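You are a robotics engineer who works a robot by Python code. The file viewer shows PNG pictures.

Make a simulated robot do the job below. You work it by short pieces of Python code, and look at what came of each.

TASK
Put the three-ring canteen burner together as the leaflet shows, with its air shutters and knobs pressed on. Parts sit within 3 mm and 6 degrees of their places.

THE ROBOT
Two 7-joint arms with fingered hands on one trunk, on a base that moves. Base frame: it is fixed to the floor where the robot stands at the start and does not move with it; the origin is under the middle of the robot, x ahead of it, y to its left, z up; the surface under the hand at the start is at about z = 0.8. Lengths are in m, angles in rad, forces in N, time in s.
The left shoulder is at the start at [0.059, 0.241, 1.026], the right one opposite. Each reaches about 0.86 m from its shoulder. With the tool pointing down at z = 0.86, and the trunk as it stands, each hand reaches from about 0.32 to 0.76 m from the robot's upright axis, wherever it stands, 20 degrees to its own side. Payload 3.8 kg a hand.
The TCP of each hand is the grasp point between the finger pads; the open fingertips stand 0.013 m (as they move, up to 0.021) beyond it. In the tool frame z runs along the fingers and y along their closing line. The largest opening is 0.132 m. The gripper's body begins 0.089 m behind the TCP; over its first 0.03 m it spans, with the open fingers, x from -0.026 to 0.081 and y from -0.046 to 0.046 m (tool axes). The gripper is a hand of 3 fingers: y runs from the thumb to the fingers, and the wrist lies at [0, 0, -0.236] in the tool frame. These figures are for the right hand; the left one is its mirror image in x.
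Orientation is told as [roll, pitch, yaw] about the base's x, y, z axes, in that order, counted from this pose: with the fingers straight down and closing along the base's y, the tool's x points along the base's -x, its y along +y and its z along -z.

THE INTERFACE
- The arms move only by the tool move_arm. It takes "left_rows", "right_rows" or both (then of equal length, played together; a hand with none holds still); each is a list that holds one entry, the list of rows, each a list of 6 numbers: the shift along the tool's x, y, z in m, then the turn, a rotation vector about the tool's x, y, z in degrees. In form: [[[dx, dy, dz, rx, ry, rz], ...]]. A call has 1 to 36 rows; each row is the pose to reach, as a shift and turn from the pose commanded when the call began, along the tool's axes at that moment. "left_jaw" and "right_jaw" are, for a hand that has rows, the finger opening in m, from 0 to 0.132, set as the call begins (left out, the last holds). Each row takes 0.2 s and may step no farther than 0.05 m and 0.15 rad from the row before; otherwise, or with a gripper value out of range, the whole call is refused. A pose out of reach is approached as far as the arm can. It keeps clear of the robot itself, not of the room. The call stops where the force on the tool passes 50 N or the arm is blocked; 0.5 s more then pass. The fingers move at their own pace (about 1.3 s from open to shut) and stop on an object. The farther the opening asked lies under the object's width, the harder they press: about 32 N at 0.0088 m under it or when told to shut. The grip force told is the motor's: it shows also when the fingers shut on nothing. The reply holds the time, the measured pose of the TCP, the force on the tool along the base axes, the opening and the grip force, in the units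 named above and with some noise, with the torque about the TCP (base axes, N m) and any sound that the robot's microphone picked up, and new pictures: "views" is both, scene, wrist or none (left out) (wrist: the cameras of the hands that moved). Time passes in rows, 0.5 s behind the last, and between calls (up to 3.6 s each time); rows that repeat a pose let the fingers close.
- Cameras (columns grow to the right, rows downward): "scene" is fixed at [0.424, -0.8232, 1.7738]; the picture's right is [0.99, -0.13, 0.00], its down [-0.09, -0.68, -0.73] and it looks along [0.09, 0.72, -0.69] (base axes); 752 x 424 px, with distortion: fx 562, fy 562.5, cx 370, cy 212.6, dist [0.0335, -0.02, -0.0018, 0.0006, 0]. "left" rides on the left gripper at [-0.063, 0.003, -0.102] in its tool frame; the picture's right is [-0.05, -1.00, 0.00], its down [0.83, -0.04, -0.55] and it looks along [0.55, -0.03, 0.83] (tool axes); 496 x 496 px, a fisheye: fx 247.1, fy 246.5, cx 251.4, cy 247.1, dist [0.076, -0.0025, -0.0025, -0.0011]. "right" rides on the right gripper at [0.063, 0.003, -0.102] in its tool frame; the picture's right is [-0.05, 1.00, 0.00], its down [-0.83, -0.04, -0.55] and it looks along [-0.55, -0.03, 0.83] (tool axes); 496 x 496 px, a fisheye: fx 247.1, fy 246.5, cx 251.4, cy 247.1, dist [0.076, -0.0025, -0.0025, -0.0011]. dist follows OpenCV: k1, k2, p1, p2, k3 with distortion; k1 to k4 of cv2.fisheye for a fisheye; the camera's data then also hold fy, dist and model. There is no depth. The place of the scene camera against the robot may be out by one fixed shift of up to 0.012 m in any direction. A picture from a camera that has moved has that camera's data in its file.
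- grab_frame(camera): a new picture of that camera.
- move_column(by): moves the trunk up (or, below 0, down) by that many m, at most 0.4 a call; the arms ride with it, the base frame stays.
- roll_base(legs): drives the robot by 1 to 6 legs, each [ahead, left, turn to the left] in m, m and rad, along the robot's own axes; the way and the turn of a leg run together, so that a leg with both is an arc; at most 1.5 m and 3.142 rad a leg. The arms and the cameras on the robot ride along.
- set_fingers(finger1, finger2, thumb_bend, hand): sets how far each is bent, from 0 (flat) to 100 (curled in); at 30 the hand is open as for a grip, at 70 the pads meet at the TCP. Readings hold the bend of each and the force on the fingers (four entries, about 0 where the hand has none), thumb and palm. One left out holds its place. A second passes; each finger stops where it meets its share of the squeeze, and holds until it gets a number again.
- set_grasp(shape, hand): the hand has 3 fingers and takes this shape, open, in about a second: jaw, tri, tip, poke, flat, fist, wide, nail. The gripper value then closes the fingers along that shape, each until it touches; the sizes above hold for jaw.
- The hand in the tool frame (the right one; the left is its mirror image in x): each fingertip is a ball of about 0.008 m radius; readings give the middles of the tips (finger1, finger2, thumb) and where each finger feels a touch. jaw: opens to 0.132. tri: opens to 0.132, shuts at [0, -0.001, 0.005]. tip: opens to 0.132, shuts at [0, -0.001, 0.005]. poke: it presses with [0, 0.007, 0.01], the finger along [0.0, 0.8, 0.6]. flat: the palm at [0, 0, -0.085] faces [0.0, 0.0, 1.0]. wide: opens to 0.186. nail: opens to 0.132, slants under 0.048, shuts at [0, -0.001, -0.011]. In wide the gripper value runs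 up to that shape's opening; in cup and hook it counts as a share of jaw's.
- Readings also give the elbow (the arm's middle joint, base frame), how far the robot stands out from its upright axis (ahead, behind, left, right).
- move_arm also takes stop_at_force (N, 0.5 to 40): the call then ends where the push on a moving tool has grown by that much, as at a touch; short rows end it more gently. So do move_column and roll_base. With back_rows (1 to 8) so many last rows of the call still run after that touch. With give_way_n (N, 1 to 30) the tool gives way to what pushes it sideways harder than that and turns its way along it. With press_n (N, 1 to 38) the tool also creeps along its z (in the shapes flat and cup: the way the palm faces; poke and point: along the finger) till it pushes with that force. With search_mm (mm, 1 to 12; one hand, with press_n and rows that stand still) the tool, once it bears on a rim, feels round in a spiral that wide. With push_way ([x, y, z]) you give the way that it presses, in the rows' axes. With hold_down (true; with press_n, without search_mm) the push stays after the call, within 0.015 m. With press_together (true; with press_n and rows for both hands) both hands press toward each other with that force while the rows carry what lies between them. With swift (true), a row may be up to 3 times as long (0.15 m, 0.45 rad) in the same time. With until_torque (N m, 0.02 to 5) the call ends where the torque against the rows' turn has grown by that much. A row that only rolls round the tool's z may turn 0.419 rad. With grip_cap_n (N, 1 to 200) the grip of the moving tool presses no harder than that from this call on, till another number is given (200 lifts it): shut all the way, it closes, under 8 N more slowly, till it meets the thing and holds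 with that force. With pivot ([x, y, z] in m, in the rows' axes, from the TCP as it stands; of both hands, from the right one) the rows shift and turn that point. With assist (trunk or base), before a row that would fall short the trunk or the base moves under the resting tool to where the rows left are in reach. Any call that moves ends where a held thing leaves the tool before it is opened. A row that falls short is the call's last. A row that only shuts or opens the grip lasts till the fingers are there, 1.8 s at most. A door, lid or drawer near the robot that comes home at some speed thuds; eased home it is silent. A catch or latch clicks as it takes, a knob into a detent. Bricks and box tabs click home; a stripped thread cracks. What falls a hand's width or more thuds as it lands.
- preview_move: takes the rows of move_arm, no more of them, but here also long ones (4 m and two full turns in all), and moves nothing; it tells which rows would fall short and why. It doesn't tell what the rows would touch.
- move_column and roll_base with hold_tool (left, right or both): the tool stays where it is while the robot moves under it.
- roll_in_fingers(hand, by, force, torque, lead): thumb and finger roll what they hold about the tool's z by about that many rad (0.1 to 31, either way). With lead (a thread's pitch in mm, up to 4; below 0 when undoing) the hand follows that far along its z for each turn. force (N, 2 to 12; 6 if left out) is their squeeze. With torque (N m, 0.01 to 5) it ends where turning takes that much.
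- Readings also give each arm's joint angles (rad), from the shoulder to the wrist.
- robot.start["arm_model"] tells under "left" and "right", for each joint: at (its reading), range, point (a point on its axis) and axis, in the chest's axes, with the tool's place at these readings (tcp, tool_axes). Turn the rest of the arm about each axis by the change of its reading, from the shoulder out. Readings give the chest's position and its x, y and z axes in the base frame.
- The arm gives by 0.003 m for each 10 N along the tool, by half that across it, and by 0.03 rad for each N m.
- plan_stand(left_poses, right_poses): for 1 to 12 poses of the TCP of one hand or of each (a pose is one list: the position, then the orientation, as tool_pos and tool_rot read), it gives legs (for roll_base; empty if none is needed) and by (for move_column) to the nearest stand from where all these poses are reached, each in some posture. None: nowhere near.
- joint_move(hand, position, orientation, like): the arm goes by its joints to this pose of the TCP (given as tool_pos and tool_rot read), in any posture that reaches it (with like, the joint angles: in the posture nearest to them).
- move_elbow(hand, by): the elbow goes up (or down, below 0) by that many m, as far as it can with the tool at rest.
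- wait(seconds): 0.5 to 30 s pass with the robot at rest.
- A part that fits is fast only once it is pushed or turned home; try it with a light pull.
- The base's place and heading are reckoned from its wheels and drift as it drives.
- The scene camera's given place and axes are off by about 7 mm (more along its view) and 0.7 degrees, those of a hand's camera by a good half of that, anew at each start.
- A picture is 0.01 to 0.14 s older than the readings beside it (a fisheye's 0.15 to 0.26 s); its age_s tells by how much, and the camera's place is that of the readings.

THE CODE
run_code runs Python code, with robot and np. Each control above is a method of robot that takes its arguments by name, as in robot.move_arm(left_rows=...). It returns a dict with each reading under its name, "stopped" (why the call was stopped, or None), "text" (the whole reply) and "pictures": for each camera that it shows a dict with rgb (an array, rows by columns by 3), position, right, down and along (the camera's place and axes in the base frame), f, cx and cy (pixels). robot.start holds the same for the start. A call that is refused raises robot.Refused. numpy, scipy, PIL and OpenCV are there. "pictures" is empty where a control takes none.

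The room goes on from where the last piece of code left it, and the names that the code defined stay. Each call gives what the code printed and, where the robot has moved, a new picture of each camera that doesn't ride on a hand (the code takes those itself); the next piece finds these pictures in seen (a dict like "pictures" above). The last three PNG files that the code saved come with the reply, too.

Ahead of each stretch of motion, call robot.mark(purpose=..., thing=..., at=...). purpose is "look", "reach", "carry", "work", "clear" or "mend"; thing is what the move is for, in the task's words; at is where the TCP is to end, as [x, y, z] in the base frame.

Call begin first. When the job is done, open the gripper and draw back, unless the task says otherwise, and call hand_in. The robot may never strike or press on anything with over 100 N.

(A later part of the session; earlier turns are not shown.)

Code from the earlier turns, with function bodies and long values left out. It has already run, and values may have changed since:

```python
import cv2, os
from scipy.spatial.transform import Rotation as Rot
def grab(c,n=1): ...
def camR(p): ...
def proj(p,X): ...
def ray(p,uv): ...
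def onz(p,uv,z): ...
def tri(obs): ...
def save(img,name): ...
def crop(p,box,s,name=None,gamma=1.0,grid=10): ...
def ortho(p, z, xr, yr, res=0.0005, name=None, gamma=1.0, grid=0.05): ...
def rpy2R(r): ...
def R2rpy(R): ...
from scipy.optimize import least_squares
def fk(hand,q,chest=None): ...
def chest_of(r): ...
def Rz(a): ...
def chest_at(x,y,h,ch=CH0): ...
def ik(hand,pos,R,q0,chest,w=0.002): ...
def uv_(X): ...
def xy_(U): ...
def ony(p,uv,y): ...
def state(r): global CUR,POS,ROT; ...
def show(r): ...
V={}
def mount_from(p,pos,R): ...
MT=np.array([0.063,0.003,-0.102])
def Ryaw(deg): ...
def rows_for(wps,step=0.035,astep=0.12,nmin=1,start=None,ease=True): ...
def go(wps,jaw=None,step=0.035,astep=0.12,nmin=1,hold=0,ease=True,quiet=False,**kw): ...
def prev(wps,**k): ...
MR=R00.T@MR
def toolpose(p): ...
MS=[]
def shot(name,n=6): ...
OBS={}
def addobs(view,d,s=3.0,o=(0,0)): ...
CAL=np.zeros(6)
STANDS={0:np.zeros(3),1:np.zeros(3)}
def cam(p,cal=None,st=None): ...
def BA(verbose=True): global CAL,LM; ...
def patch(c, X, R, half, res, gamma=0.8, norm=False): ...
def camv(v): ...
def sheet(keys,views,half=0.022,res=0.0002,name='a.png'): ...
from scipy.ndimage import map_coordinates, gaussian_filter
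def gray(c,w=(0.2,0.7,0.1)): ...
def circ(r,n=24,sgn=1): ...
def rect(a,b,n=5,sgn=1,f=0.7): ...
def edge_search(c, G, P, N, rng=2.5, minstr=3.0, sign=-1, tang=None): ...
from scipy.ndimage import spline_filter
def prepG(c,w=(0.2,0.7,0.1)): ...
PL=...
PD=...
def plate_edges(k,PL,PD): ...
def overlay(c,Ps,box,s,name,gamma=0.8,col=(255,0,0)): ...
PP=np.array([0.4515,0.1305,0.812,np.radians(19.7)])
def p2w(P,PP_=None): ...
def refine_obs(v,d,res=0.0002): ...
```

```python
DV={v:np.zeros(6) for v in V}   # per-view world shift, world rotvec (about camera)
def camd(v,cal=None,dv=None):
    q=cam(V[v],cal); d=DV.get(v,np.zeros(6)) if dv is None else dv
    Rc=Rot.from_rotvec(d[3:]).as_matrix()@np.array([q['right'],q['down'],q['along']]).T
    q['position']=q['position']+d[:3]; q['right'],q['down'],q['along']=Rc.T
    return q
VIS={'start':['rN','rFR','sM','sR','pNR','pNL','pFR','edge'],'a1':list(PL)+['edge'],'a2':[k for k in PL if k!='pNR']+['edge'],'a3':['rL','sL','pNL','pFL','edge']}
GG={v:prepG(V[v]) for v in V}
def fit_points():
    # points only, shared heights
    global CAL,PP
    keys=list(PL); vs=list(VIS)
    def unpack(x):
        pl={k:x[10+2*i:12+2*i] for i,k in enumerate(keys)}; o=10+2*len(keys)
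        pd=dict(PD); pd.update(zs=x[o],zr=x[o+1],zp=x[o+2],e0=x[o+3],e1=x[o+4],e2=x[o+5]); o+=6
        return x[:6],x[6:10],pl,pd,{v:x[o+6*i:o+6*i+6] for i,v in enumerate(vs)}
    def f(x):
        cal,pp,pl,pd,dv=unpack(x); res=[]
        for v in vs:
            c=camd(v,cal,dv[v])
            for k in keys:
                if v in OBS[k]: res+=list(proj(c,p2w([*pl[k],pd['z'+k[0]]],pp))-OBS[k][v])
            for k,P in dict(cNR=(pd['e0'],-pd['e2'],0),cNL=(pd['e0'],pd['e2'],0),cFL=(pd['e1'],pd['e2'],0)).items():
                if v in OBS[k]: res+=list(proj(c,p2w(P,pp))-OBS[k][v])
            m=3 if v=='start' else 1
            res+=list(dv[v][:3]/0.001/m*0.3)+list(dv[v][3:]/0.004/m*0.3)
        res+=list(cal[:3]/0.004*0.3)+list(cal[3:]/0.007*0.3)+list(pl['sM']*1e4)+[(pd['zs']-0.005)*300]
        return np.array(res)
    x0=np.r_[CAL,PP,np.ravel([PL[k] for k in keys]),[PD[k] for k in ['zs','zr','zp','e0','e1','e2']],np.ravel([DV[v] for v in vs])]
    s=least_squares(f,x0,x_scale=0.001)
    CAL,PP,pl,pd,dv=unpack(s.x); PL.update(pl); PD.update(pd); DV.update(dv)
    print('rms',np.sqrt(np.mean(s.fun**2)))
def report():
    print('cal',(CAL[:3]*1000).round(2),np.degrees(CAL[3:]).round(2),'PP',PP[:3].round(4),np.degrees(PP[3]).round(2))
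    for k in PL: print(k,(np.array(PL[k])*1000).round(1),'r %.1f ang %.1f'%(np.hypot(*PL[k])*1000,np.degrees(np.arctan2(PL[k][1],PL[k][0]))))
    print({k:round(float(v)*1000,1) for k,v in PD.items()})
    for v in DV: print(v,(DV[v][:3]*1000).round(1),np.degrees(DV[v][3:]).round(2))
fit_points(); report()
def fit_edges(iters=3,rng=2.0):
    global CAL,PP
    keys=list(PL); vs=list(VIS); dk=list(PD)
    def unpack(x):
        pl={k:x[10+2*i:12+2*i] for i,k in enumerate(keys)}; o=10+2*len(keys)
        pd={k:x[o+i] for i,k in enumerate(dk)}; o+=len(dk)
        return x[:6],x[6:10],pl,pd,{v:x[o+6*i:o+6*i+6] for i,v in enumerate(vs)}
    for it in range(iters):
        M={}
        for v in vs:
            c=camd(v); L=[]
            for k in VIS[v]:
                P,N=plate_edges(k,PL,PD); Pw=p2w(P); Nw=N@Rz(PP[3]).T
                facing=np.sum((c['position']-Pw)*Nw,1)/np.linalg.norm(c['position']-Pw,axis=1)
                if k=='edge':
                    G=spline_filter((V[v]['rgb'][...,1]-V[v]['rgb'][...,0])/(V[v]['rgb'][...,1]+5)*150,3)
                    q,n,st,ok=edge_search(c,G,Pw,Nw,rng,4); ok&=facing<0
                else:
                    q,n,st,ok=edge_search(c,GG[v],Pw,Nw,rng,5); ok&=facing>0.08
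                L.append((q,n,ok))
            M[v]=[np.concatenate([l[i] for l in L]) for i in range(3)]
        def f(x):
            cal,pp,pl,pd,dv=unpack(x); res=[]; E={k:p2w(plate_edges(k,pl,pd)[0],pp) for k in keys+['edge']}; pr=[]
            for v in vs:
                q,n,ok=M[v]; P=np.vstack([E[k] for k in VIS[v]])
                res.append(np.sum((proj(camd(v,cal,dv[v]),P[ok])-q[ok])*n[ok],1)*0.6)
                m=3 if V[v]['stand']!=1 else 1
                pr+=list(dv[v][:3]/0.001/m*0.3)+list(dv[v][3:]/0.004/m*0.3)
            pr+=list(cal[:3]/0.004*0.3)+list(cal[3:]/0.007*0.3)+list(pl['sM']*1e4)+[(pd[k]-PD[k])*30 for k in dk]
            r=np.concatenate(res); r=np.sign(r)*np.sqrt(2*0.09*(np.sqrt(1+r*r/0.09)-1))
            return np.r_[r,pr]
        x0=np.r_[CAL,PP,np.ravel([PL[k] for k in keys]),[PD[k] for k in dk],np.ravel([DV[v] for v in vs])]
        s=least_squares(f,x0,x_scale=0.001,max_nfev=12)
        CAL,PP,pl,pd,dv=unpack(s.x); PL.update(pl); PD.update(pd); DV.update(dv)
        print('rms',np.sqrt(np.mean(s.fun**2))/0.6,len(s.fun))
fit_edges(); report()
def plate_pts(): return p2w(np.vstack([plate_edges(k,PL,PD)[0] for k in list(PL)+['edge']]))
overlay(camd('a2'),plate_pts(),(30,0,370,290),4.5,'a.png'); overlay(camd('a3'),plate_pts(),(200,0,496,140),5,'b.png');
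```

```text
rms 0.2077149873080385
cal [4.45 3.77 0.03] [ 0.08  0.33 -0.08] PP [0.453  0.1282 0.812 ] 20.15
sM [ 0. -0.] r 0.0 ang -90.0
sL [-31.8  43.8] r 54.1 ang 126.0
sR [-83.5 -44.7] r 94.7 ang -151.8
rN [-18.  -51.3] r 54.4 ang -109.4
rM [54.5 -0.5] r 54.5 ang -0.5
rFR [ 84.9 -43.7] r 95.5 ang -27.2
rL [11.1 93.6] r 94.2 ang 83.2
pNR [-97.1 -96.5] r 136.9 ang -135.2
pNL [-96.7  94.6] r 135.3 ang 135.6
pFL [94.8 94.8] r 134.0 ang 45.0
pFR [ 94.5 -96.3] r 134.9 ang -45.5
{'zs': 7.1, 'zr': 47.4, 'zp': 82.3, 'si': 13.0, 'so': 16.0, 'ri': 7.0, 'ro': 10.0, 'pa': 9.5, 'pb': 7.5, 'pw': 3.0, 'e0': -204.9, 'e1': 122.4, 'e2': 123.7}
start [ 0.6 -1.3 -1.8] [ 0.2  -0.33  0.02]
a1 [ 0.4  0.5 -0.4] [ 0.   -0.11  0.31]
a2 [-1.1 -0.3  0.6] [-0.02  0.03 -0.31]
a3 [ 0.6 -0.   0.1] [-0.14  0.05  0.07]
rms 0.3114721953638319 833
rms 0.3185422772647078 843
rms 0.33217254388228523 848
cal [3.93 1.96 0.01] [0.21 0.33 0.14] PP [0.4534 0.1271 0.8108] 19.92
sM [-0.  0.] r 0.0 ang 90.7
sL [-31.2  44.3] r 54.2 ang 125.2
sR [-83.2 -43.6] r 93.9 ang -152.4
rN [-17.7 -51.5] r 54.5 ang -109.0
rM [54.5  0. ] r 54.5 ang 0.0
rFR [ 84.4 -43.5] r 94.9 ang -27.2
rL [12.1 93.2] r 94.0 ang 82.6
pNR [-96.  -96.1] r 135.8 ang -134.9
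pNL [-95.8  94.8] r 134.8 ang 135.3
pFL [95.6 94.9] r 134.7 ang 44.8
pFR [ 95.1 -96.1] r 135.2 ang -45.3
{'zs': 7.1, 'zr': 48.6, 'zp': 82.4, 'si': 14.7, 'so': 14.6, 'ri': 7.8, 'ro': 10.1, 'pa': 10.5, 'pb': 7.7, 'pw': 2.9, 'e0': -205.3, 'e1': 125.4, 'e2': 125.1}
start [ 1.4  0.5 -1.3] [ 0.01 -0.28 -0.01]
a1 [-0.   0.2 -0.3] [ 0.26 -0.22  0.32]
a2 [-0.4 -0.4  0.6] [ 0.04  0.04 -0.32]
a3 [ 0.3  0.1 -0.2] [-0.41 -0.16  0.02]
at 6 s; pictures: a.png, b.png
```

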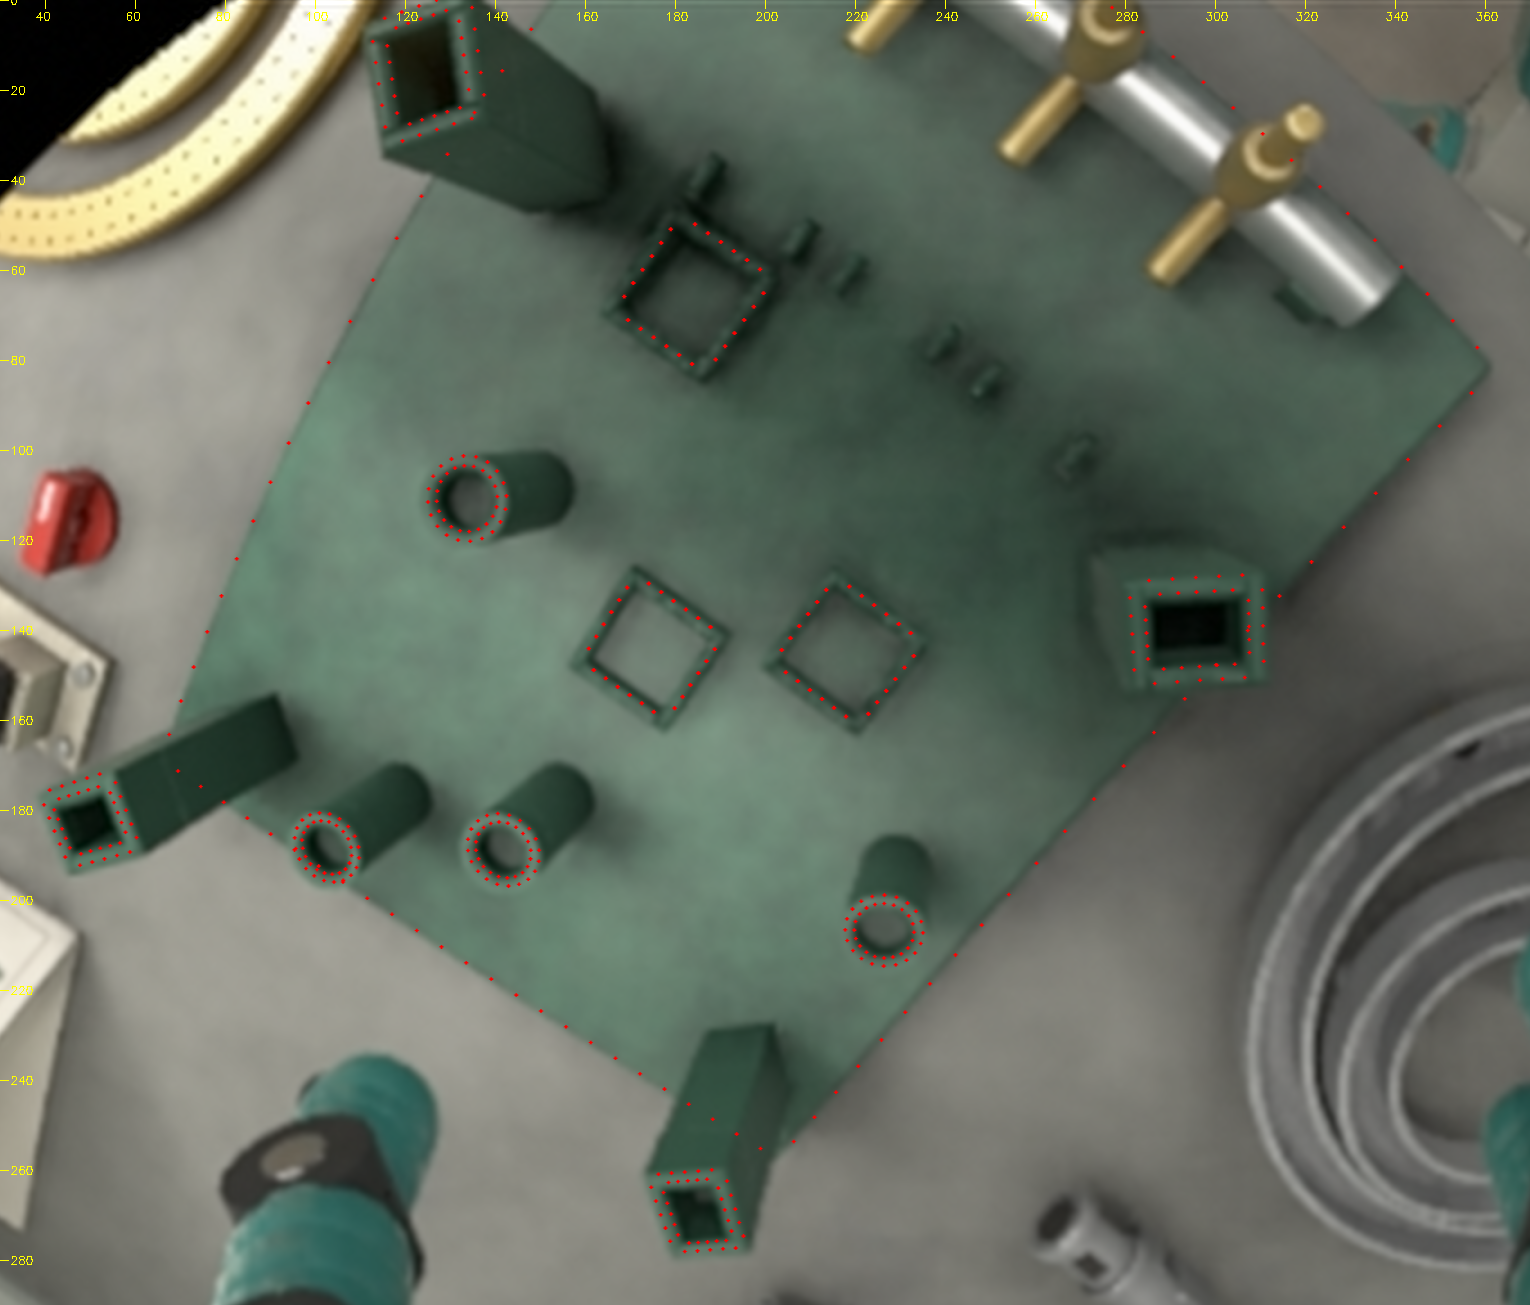

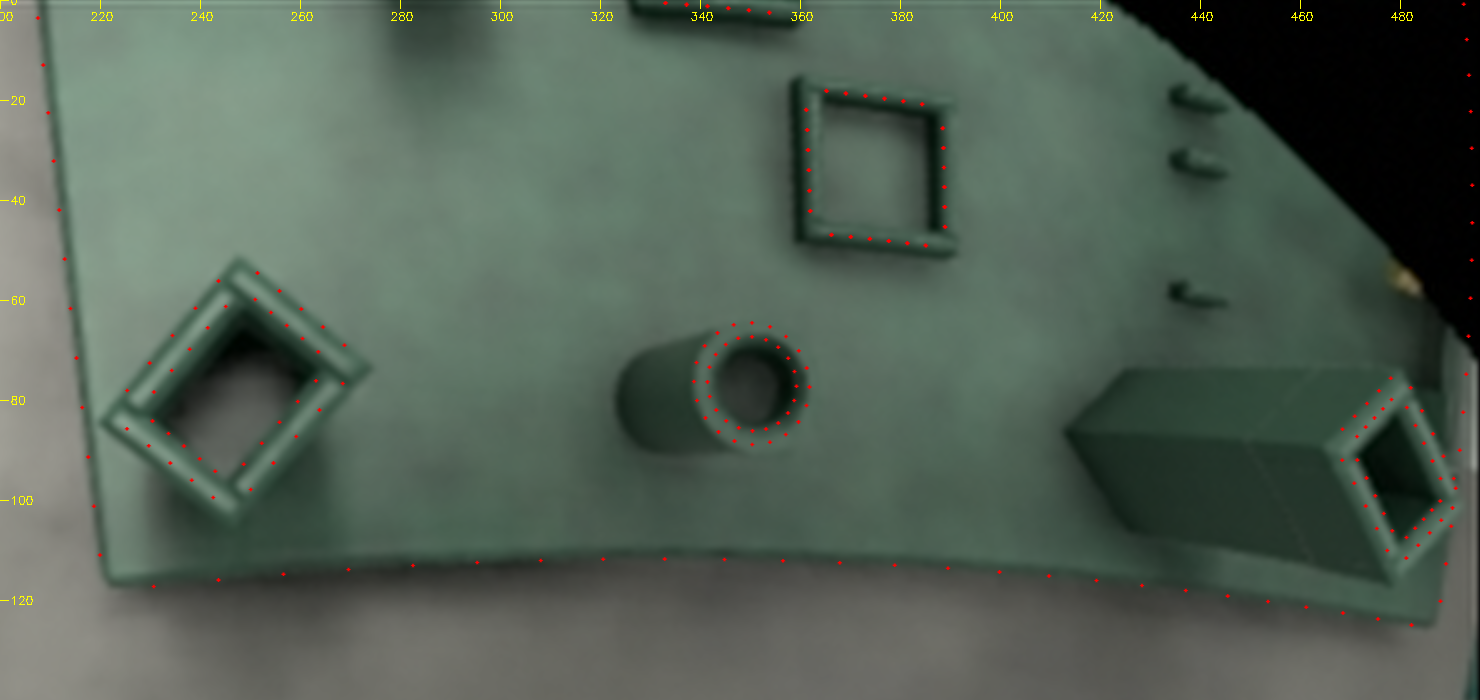

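```python
p=shot('a3b'); print(p['age_s'],V['a3']['age_s'],V['a2']['age_s'])
a=gray(V['a3']); b=gray(p)
for box in [(200,0,400,130),(130,140,320,340),(330,200,440,430)]:
    x0,y0,x1,y1=box
    w=np.eye(2,3,dtype=np.float32); cc,w=cv2.findTransformECC(a[y0:y1,x0:x1].copy(),b[y0:y1,x0:x1].copy(),w,cv2.MOTION_TRANSLATION); print(cc,w[:,2])
print(np.mean([m[0] for m in MS],0),[np.degrees(Rot.from_matrix(m[1]@MR.T).as_rotvec()).round(2) for m in MS])
del V['a3b']
for k in ['spS','spL','washer','hole','tL']:
    print(k,tri([(camd(v),uv) for v,uv in OBS[k].items()]))
print('win L',tri([(camd('a3'),(160.6,177.7)),(camd('a2'),(615/3,908/3))]))
print('win S',tri([(camd('a3'),(270.2,215.5)),(camd('a2'),(818/3,842/3))]))
crop(V['a2'],(180,255,320,390),9,'a.png',0.8)
crop(V['a1'],(245,265,370,380),10,'b.png',0.8)
```

```text
a3b tool [0.4888 0.3293 0.9707] [7.0000e-02 1.5000e-01 1.0784e+02] sd [0. 0. 0.]
0.195 0.195 0.202
0.9999840597854773 [0.00169708 0.0001141 ]
0.9999709007869818 [0.00449844 0.00176282]
0.9999906513338873 [-0.00058541  0.00085913]
[ 0.06398046  0.00474195 -0.10187394] [array([ 0.  ,  0.05, -0.08]), array([-0.01,  0.15,  0.05]), array([-0.01,  0.15,  0.05])]
spS (array([0.44125892, 0.42146547, 0.84568158]), [array([-0.4, -0.1]), array([0.1, 0.1]), array([0. , 0.8]), array([-0.1, -0.1])])
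spL (array([0.50433837, 0.4700228 , 0.84605701]), [array([-0.2, -0.2]), array([ 0.1, -0.1]), array([0.1, 1. ]), array([-0.2,  0.1])])
washer (array([0.77943885, 0.26110835, 0.80267538]), [array([-0.1,  0. ]), array([0.1, 0.1])])
hole (array([0.27006527, 0.26770851, 0.81807122]), [array([-0.6, -0.2]), array([-0.3, -0.1]), array([0.2, 1.3])])
tL (array([0.26367808, 0.10483318, 0.88804667]), [array([-0.6, -0. ]), array([0.4, 0.5]), array([ 0.1, -0.2])])
win L (array([0.57704878, 0.35912881, 0.82544768]), [array([0.2, 0.3]), array([-0.2, -0.1])])
win S (array([0.45236932, 0.37362681, 0.82597174]), [array([0.1, 0.4]), array([-0.3, -0.2])])
at 6 s; pictures: a.png, b.png
```

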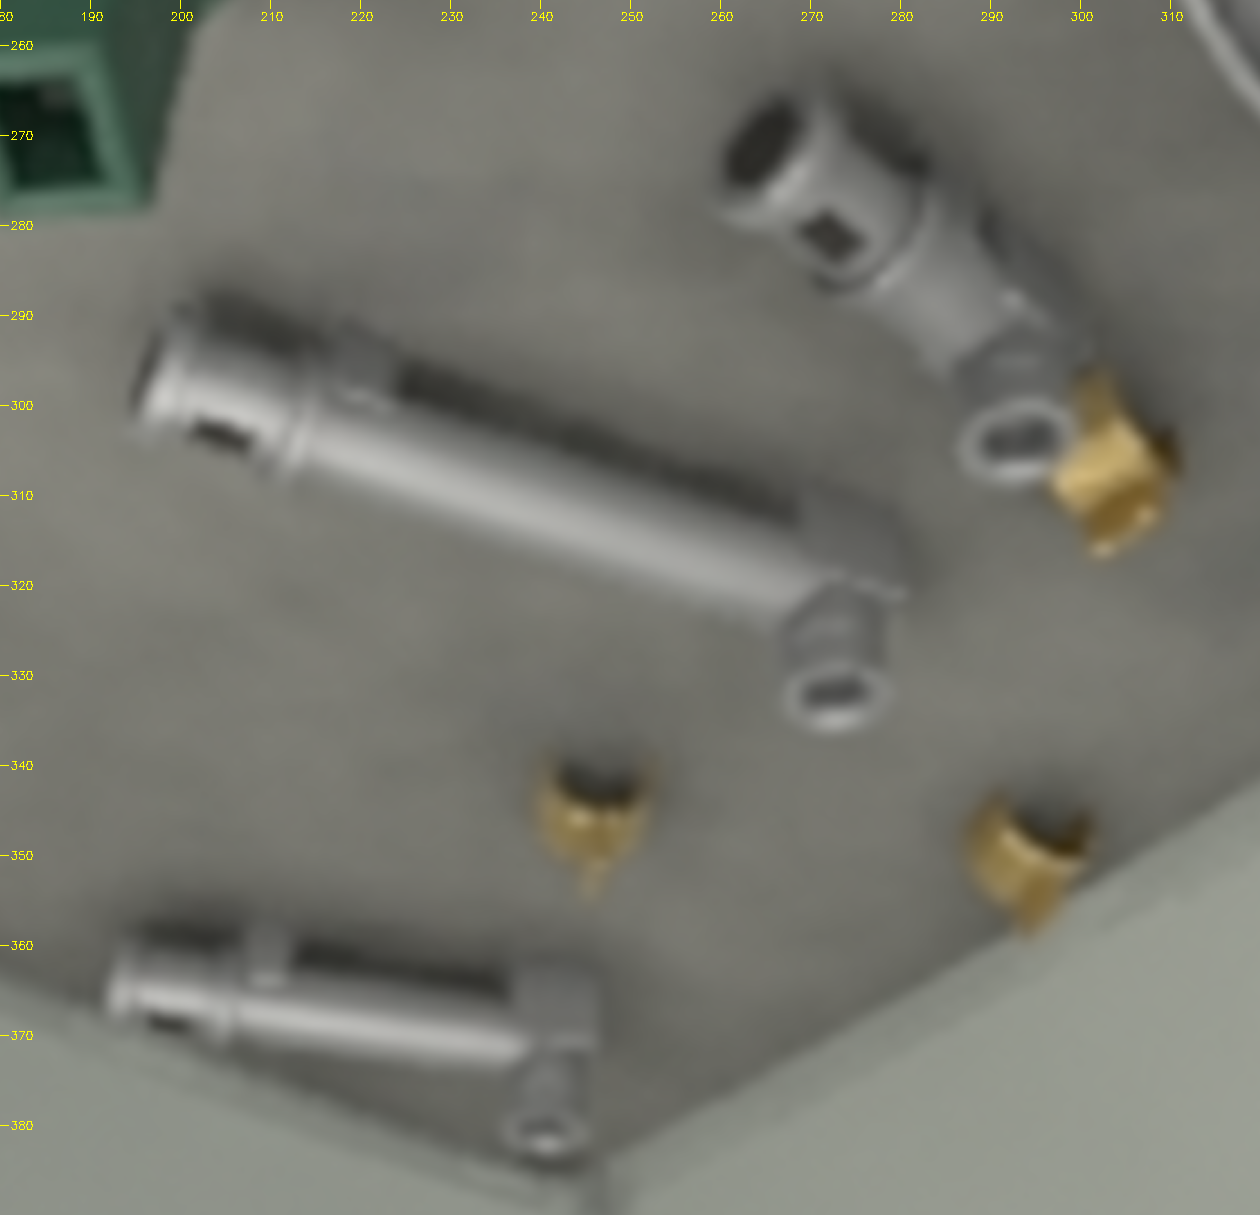

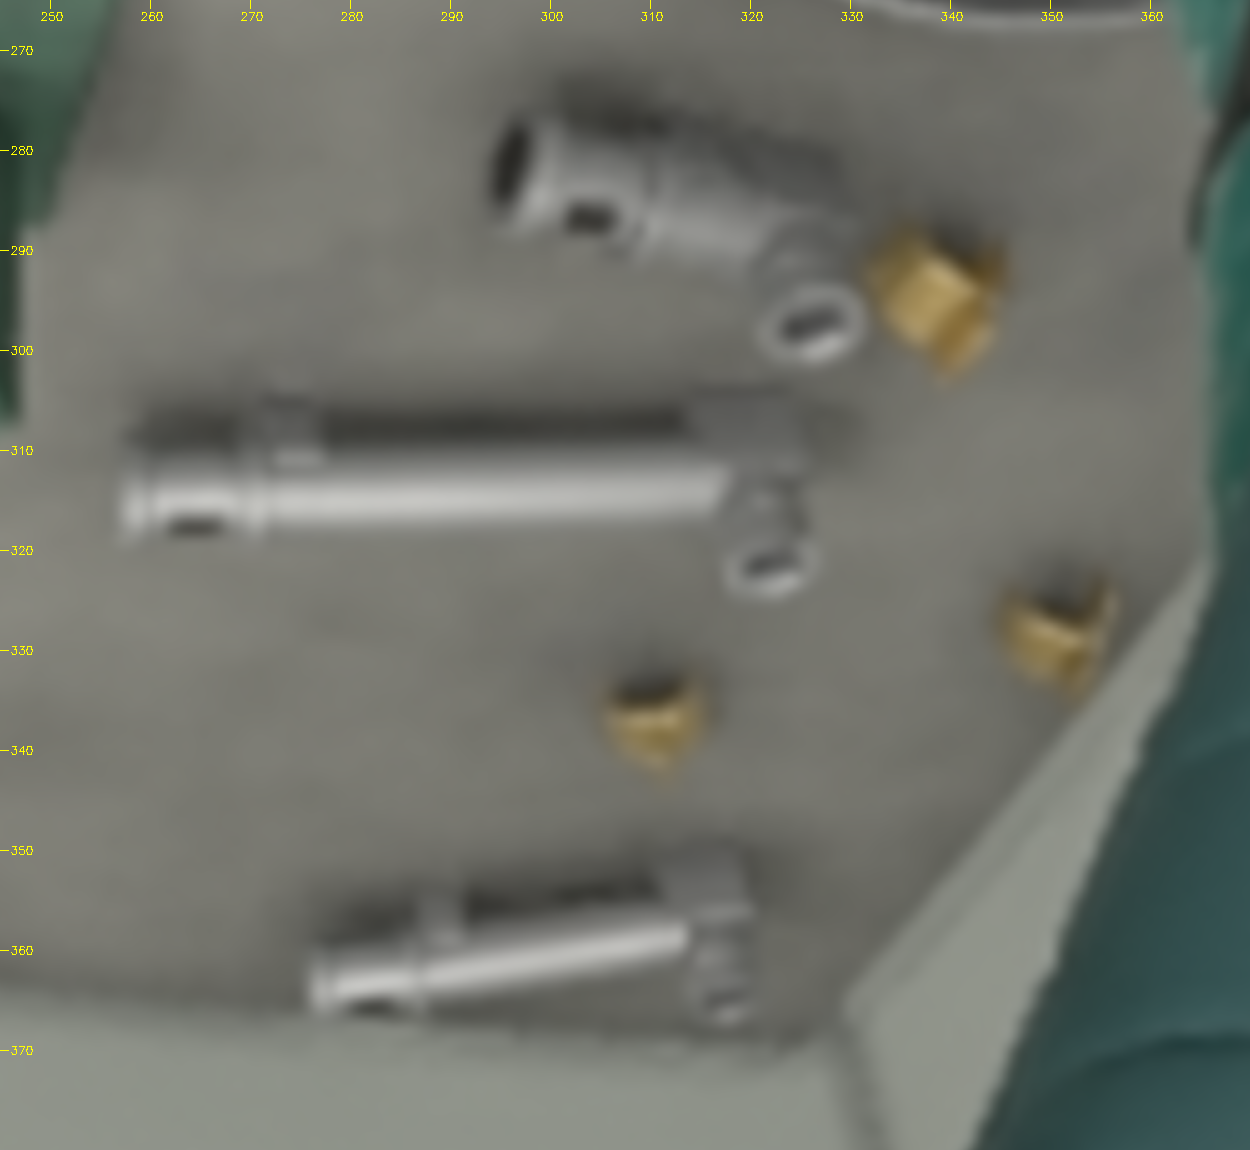

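```python
def toolcam(p):
    q=dict(p); q['tp']=np.zeros(3); q['tR']=np.eye(3); return cam(q)
def onx(c,uv,x):
    r=ray(c,uv)[0]; return c['position']+r*(x-c['position'][0])/r[0]
tc=toolcam(V['a2'])
for v,d in {'a2':dict(tip=((1143,645),0.012),dip=((1195,674),0.0215),pip=((1246,815),0.023),ttip=((340,745),0),tdip=((286,771),0.0095),tpip=((254,903),0.011)),'a3':dict(tip=((1032,657),0.012),dip=((1140,669),0.0215),pip=((1260,818),0.023),ttip=((438,742),0),tdip=((362,770),0.0095),tpip=((223,917),0.011))}.items():
    print(v,V[v]['tips'].tolist())
    for k,(uv,x) in d.items(): print('  ',k,(onx(tc,np.array(uv)/3,x)*1000).round(1))
def sphere_outline(c,X,r,n=24):
    d=X-c['position']; L=np.linalg.norm(d); d/=L; e1=np.cross(d,[1,0.1,0]); e1/=np.linalg.norm(e1); e2=np.cross(d,e1)
    t=np.arange(n)*2*np.pi/n; N=np.cos(t)[:,None]*e1+np.sin(t)[:,None]*e2; s=r/L
    return X+r*(N*np.sqrt(1-s*s)-d*s),N
o=[overlay(toolcam(V[v]),np.vstack([sphere_outline(tc,t,0.008)[0] for t in V[v]['tips']]),(50,180,450,340),4,None) for v in ['a2','a3']]
save(np.vstack(o),'a.png')
```

```text
a2 [[0.0114, 0.0734, 0.0054], [-0.012, 0.074, 0.005], [-0.0002, -0.0753, 0.0039]]
   tip [12.  70.2  5.5]
   dip [ 21.5  62.7 -21.9]
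   pip [ 23.   51.4 -52.8]
   ttip [  0.  -75.2   4.1]
   tdip [  9.5 -70.6 -17.8]
   tpip [ 11.  -57.8 -47.9]
a3 [[0.0117, 0.0526, 0.006], [-0.0124, 0.0529, 0.0049], [0.0004, -0.0541, 0.0042]]
   tip [12.  48.2  2. ]
   dip [ 21.5  55.  -20.2]
   pip [ 23.   52.8 -53.5]
   ttip [  0.  -54.3   3.4]
   tdip [  9.5 -56.2 -18.3]
   tpip [ 11.  -61.1 -50.5]
at 6 s; pictures: a.png
```

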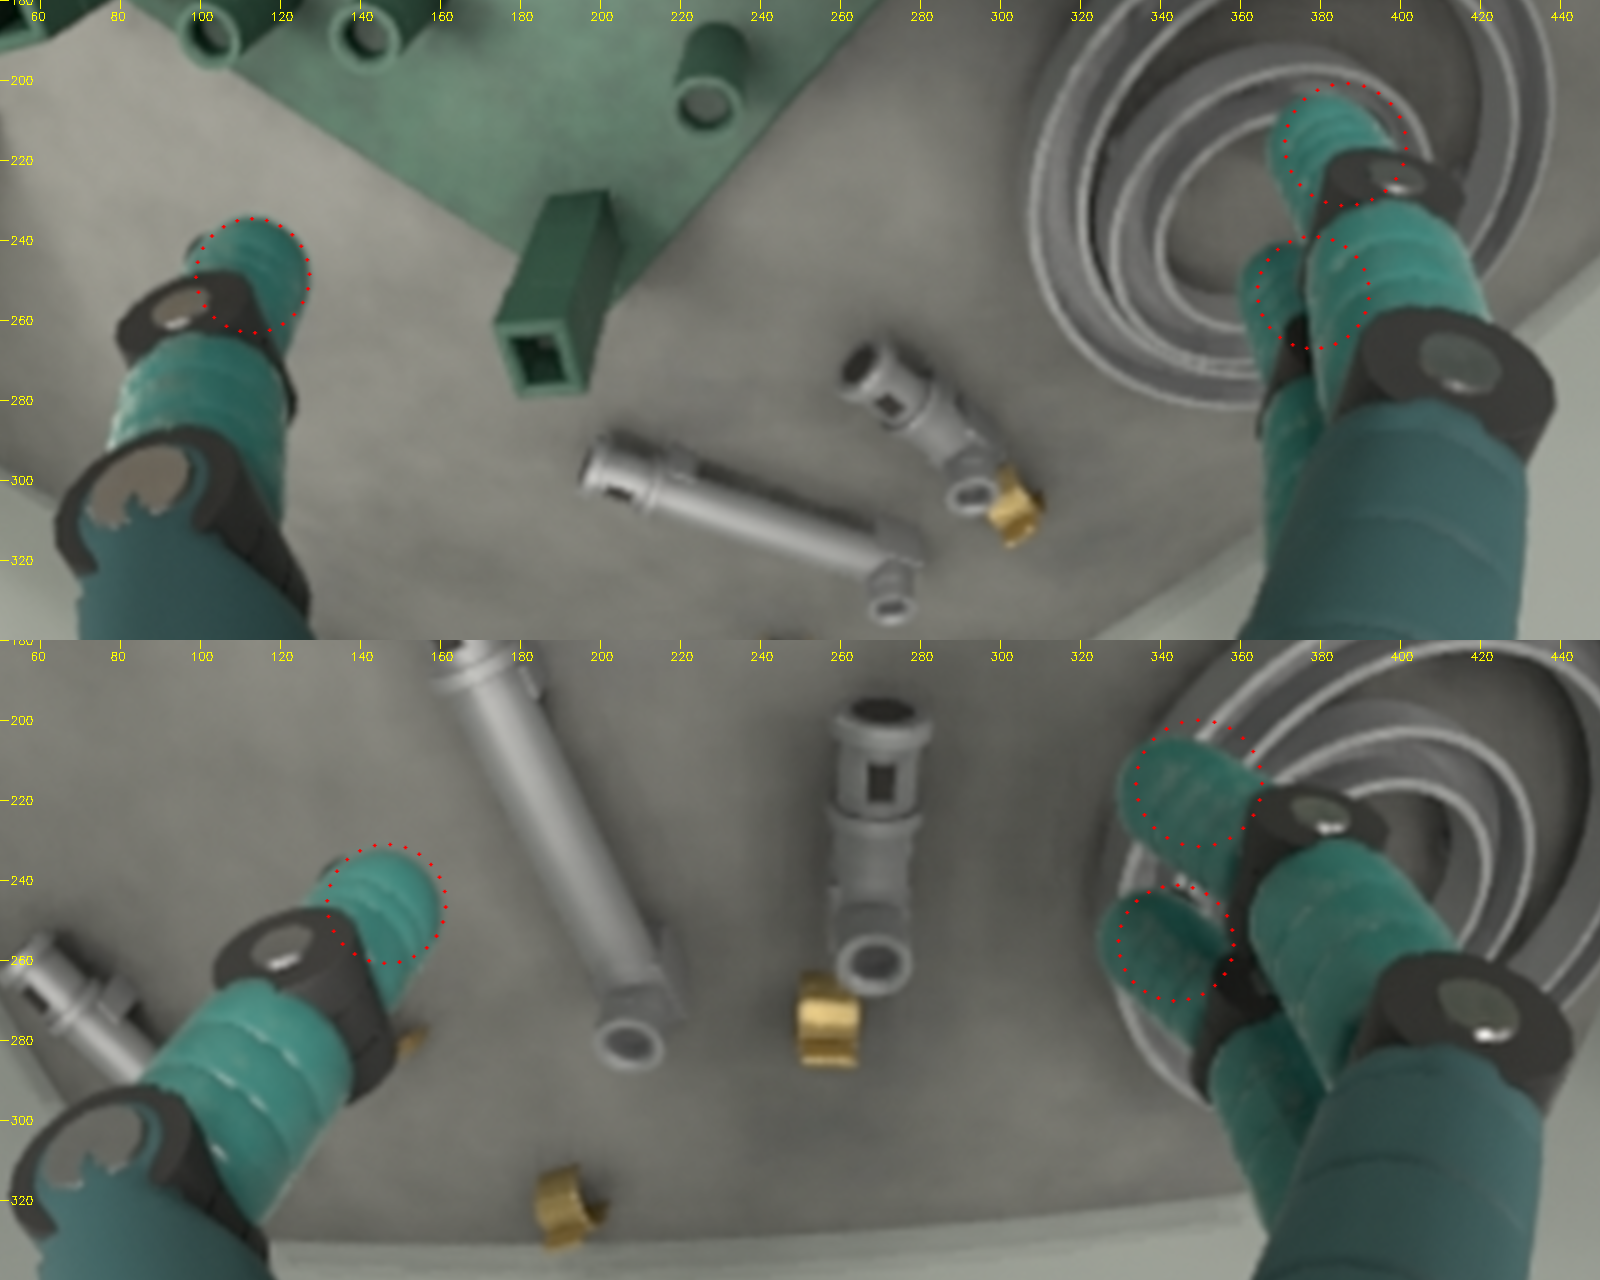

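```python
def tealness(c):
    r=c['rgb']; return spline_filter(((r[...,1]-r[...,0])/(r[...,1]+r[...,0]+10)*300).astype(np.float32),3)
TIPOBS=[]
def tip_obs(v,tips,cents,arcs):
    c=toolcam(V[v]); G=tealness(V[v]); out=[]
    for t,ce,(a0,a1) in zip(tips,cents,arcs):
        pts=[]
        for a in np.radians(np.linspace(a0,a1,14)):
            d=np.array([np.cos(a),-np.sin(a)]); s=np.arange(9,21,0.1); q=np.array(ce)+s[:,None]*d
            pr=map_coordinates(G,[q[:,1],q[:,0]],order=3,prefilter=False)
            g=pr[:-14]-pr[14:]; i=np.argmax(g); pts.append(q[i+7])
        TIPOBS.append((v,np.array(t),np.array(pts))); out.append(np.array(pts))
    return out
t2=[(0.012,0.074,0.005),(-0.012,0.074,0.005),(0,-0.075,0.004)]
t3=[(0.012,0.0527,0.0053),(-0.012,0.0527,0.0053),(0,-0.054,0.0042)]
tip_obs('a2',t2,[(381.5,218),(373,255),(113,249)],[(60,200),(100,200),(-20,120)])
tip_obs('a1',t2,[(381.5,218),(373,255),(113,249)],[(60,200),(100,200),(-20,120)])
tip_obs('start',t2,[(381.5,218),(373,255),(113,249)],[(60,200),(100,200),(-20,120)])
tip_obs('a3',t3,[(344,219),(339,257),(146,247)],[(70,220),(80,220),(-20,130)])
def tipres(cal,rad):
    q=dict(V['a2']); q['tp']=np.zeros(3); q['tR']=np.eye(3); c=cam(q,cal); res=[]
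    for v,t,pts in TIPOBS:
        r=ray(c,pts); d=t-c['position']; res.append((np.linalg.norm(np.cross(r,d),axis=1)-rad)/np.linalg.norm(d)*247)
    return np.concatenate(res)
for free in (0,1):
    f=lambda x: np.r_[tipres(np.r_[x[:3],CAL[3:]+x[4:7]],x[3]),x[4:7]*(100 if free else 1e4)]
    s=least_squares(f,np.r_[CAL[:3],0.008,0,0,0],x_scale=0.001,loss='soft_l1',f_scale=0.3)
    print((s.x[:4]*1000).round(2),np.degrees(CAL[3:]+s.x[4:]).round(2),np.sqrt(np.mean(s.fun**2)),s.fun[:-3].reshape(-1,14).mean(1).round(2))
    if not free: calT=np.r_[s.x[:3],CAL[3:]]; radT=s.x[3]
o=[]
for v,ts in [('a2',t2),('a3',t3)]:
    q=dict(V[v]); q['tp']=np.zeros(3); q['tR']=np.eye(3); c=cam(q,calT)
    o.append(overlay(c,np.vstack([sphere_outline(c,np.array(t),radT)[0] for t in ts]),(50,180,450,340),4,None))
save(np.vstack(o),'a.png')
```

```text
[ 6.28  3.95 -2.86  7.31] [0.21 0.33 0.14] 1.0236349082141571 [-0.12  0.02  0.76 -0.1   0.3   0.95 -1.01 -0.54  0.04 -0.48 -0.39  0.65]
[ 6.05  2.14 -2.71  7.38] [ 0.23  1.03 -0.19] 0.8473920380902401 [ 0.19 -0.08  0.37  0.21  0.2   0.56 -0.7  -0.64 -0.35 -0.17 -0.42  0.11]
at 6 s; pictures: a.png
```

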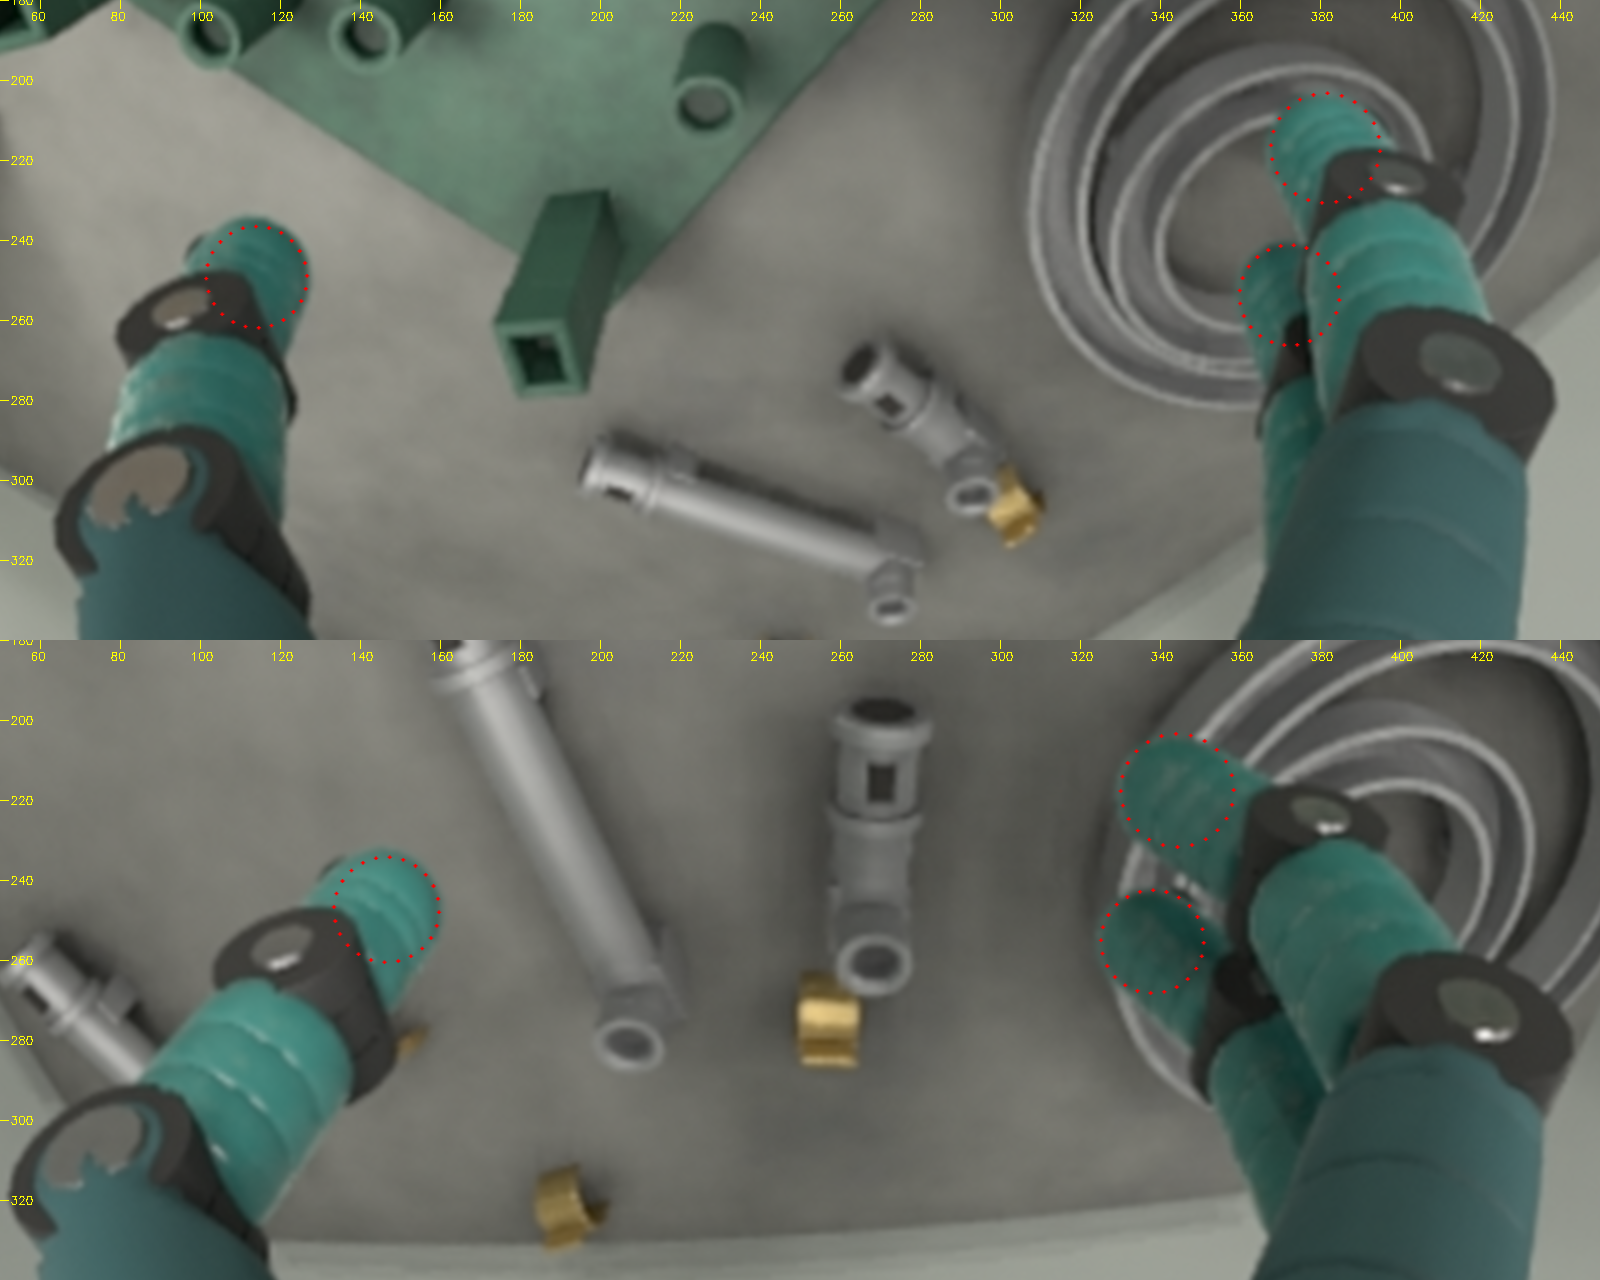

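```python
def tipres(cal,rad):
    q=dict(V['a2']); q['tp']=np.zeros(3); q['tR']=np.eye(3); c=cam(q,cal); res=[]
    for v,t,pts in TIPOBS:
        r=ray(c,pts); d=t-c['position']; res.append((np.linalg.norm(np.cross(r,d),axis=1)-rad[int(t[1]<0)])/np.linalg.norm(d)*247)
    return np.concatenate(res)
f=lambda x: tipres(np.r_[x[:3],CAL[3:]],x[3:5])
s=least_squares(f,np.r_[CAL[:3],0.008,0.008],x_scale=0.001,loss='soft_l1',f_scale=0.2)
print((s.x*1000).round(2),np.median(abs(s.fun)),s.fun.reshape(-1,14).round(1))
```

```text
[ 6.03  4.66 -2.51  6.87  8.07] 0.2791309944716176 [[ 0.6  0.2  0.1 -0.   0.2  0.3  0.4  0.2 -0.2  0.3 -0.   0.   0.2  0.8]
 [ 0.7  0.6  0.4  0.3  0.4  0.2  0.2  0.1 -0.5 -0.1 -0.2 -0.   0.   0.2]
 [ 0.4  0.2 -0.1  0.1  0.1  0.1  0.1  0.1 -0.1  0.3  0.2  0.4  0.4  0.2]
 [ 1.5 -0.5 -0.4 -0.2 -0.2  0.2 -0.  -0.   0.1  0.4  0.2  0.5  0.8  0.9]
 [ 0.6  0.7  0.5  0.7  0.6  0.5  0.2 -0.1 -0.1  0.2  1.1  0.8  0.2  0.2]
 [ 0.4  0.1 -0.   0.1  0.1  0.1  0.1  0.1  0.   0.3  0.1 -0.1  1.8  1.9]
 [ 0.3 -0.5 -0.7 -0.7  0.1  0.3 -0.6 -1.1 -1.2 -1.5 -1.4 -0.7  0.1 -1.9]
 [ 1.2  0.8  0.5  0.7  0.4 -0.7  4.7 -0.9 -1.4 -1.5 -1.4 -3.1 -2.7 -1.8]
 [-0.2 -0.9 -1.4 -1.3 -1.4 -1.1 -0.7 -0.3 -0.2 -0.  -0.2  0.   0.  -0. ]
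 [-0.4 -0.7 -0.7 -0.8 -0.8 -0.  -0.7 -0.7 -0.6 -0.7 -0.2  0.3  0.6  1.3]
 [-0.3 -0.1 -0.2 -0.1 -0.2 -0.4 -0.3 -0.2 -0.5 -0.4 -0.4 -0.1 -0.1  0.3]
 [ 0.4  0.1 -0.  -0.1 -0.2 -0.1 -0.2 -0.1 -0.1  0.   0.  -0.1 -0.3 -0.2]]
at 6 s; pictures: none, as the robot has not moved
```

```python
CALP=np.array([0.0059,0.0044,-0.0025])
def fit_edges(iters=3,rng=2.0,sd=(0.0008,0.004)):
    global CAL,PP
    keys=list(PL); vs=list(VIS); dk=list(PD)
    def unpack(x):
        pl={k:x[10+2*i:12+2*i] for i,k in enumerate(keys)}; o=10+2*len(keys)
        pd={k:x[o+i] for i,k in enumerate(dk)}; o+=len(dk)
        return x[:6],x[6:10],pl,pd,{v:x[o+6*i:o+6*i+6] for i,v in enumerate(vs)}
    for it in range(iters):
        M={v:plate_meas(v,camd(v),VIS[v],PP,rng) for v in vs}
        def f(x):
            cal,pp,pl,pd,dv=unpack(x); res=[]; E={k:p2w(plate_edges(k,pl,pd)[0],pp) for k in keys+['edge']}; pr=[]
            for v in vs:
                q,n,ok=M[v]; P=np.vstack([E[k] for k in VIS[v]])
                res.append(np.sum((proj(camd(v,cal,dv[v]),P[ok])-q[ok])*n[ok],1)*0.6)
                m=3 if V[v]['stand']!=1 else (1.5 if v in('a1','a2','a3') else 0.6)
                pr+=list(dv[v][:3]/sd[0]/m*0.3)+list(dv[v][3:]/sd[1]/m*0.3)
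            pr+=list((cal[:3]-CALP)/0.0007*0.3)+list(cal[3:]/0.007*0.3)+list(pl['sM']*1e4)+[(pd[k]-PD[k])*30 for k in dk]+[(pd['so']-pd['si']-0.003)*3000]
            r=np.concatenate(res); r=np.sign(r)*np.sqrt(2*0.09*(np.sqrt(1+r*r/0.09)-1))
            return np.r_[r,pr]
        x0=np.r_[CAL,PP,np.ravel([PL[k] for k in keys]),[PD[k] for k in dk],np.ravel([DV[v] for v in vs])]
        s=least_squares(f,x0,x_scale=0.001,max_nfev=12)
        CAL,PP,pl,pd,dv=unpack(s.x); PL.update(pl); PD.update(pd); DV.update(dv)
    print('rms',np.sqrt(np.mean(s.fun**2))/0.6,len(s.fun))
def plate_meas(v,c,keys,pp,rng):
    if v not in GG: GG[v]=prepG(V[v])
    L=[]
    for k in keys:
        P,N=plate_edges(k,PL,PD); Pw=p2w(P,pp); Nw=N@Rz(pp[3]).T
        facing=np.sum((c['position']-Pw)*Nw,1)/np.linalg.norm(c['position']-Pw,axis=1)
        if k=='edge':
            G=spline_filter((V[v]['rgb'][...,1]-V[v]['rgb'][...,0])/(V[v]['rgb'][...,1]+5)*150,3)
            q,n,st,ok=edge_search(c,G,Pw,Nw,rng,4); ok&=facing<0
        else:
            q,n,st,ok=edge_search(c,GG[v],Pw,Nw,rng,4); ok&=facing>0.08
        if 'mask' in V[v]:
            i=np.clip(np.round(q).astype(int),0,495); ok&=~V[v]['mask'][i[:,1],i[:,0]]
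        L.append((q,n,ok))
    return [np.concatenate([l[i] for l in L]) for i in range(3)]
fit_edges(); report()
sp=tri([(camd(v),uv) for v,uv in OBS['spL'].items()])[0]; wn=tri([(camd('a3'),(160.6,177.7)),(camd('a2'),(204.7,303.2))])[0]
d=sp-wn; hd=np.degrees(np.arctan2(d[1],d[0])); print(sp,wn,hd,np.hypot(*d[:2]))
g=sp-0.056*np.array([np.cos(np.radians(hd)),np.sin(np.radians(hd)),0]); print(g)
robot.mark(purpose='reach',thing='long mixing tube',at=[g[0],g[1],0.821])
go([([g[0],g[1],0.875],Ryaw(hd))],jaw=0.05,hold=1); p=shot('a4'); crop(p,(0,0,496,496),3,'a.png',0.8,grid=20); print(CUR['right_fingertips'])
```

```text
rms 0.3383842183150992 853
cal [ 5.72  4.24 -2.5 ] [ 0.33 -0.04  0.35] PP [0.4515 0.1242 0.8135] 19.46
sM [ 0. -0.] r 0.0 ang -90.0
sL [-31.1  43.7] r 53.7 ang 125.4
sR [-82.5 -44. ] r 93.5 ang -151.9
rN [-18.  -51.1] r 54.1 ang -109.4
rM [53.9  0.6] r 53.9 ang 0.7
rFR [ 83.8 -42.8] r 94.1 ang -27.0
rL [11.5 93.5] r 94.2 ang 83.0
pNR [-95.4 -95.7] r 135.1 ang -134.9
pNL [-96.   95.4] r 135.3 ang 135.2
pFL [95.2 95.5] r 134.9 ang 45.1
pFR [ 95.6 -95.7] r 135.2 ang -45.0
{'zs': 10.2, 'zr': 49.7, 'zp': 82.2, 'si': 13.1, 'so': 16.0, 'ri': 7.6, 'ro': 10.3, 'pa': 10.6, 'pb': 7.8, 'pw': 2.7, 'e0': -205.6, 'e1': 125.2, 'e2': 125.1}
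start [ 0.4 -1.5 -0.9] [ 0.04 -0.39 -0.11]
a1 [ 0.3  0.1 -0.5] [ 0.25 -0.29  0.27]
a2 [-0.3 -0.3  0.7] [-0.03  0.06 -0.41]
a3 [-0.   0.6 -0. ] [-0.64 -0.16 -0.06]
[0.50481245 0.46643164 0.84795025] [0.57630018 0.35477253 0.82932685] 122.62866735549258 0.1325829960962638
[0.53500722 0.41926941 0.84795025]
t 7.0 stop None pos [0.5251 0.3992 0.897 ] rpy [-2.000e-01 -1.000e-01  1.194e+02] F [0.6, -0.1, -0.5] M [-0.01, 0.0, 0.02] w 0.0506 g 0.0 q [2.314, 0.216, -1.312, 0.279, 1.632, -1.714, -2.466] elb [0.3871, 0.1353, 1.0889]
  > right hand out of reach, approached as far as the arm can: row 4 (row 4: the arm is stretched; short by 0.012 m and 0.017 rad)
  > right joints allow a turn about the tool's z of: [5.585, -0.524]
  err mm [ -9.9 -20.1  22. ] deg [ 0.19 -0.09 -3.22]
a4 tool [0.5231 0.399  0.8967] [-1.0000e-01 -1.8000e-01  1.1942e+02] sd [0. 0. 0.]
[[0.0116, 0.0328, 0.0047], [-0.0119, 0.0328, 0.005], [0.0003, -0.0345, 0.0043]]
at 7 s; pictures: scene, a.png
```

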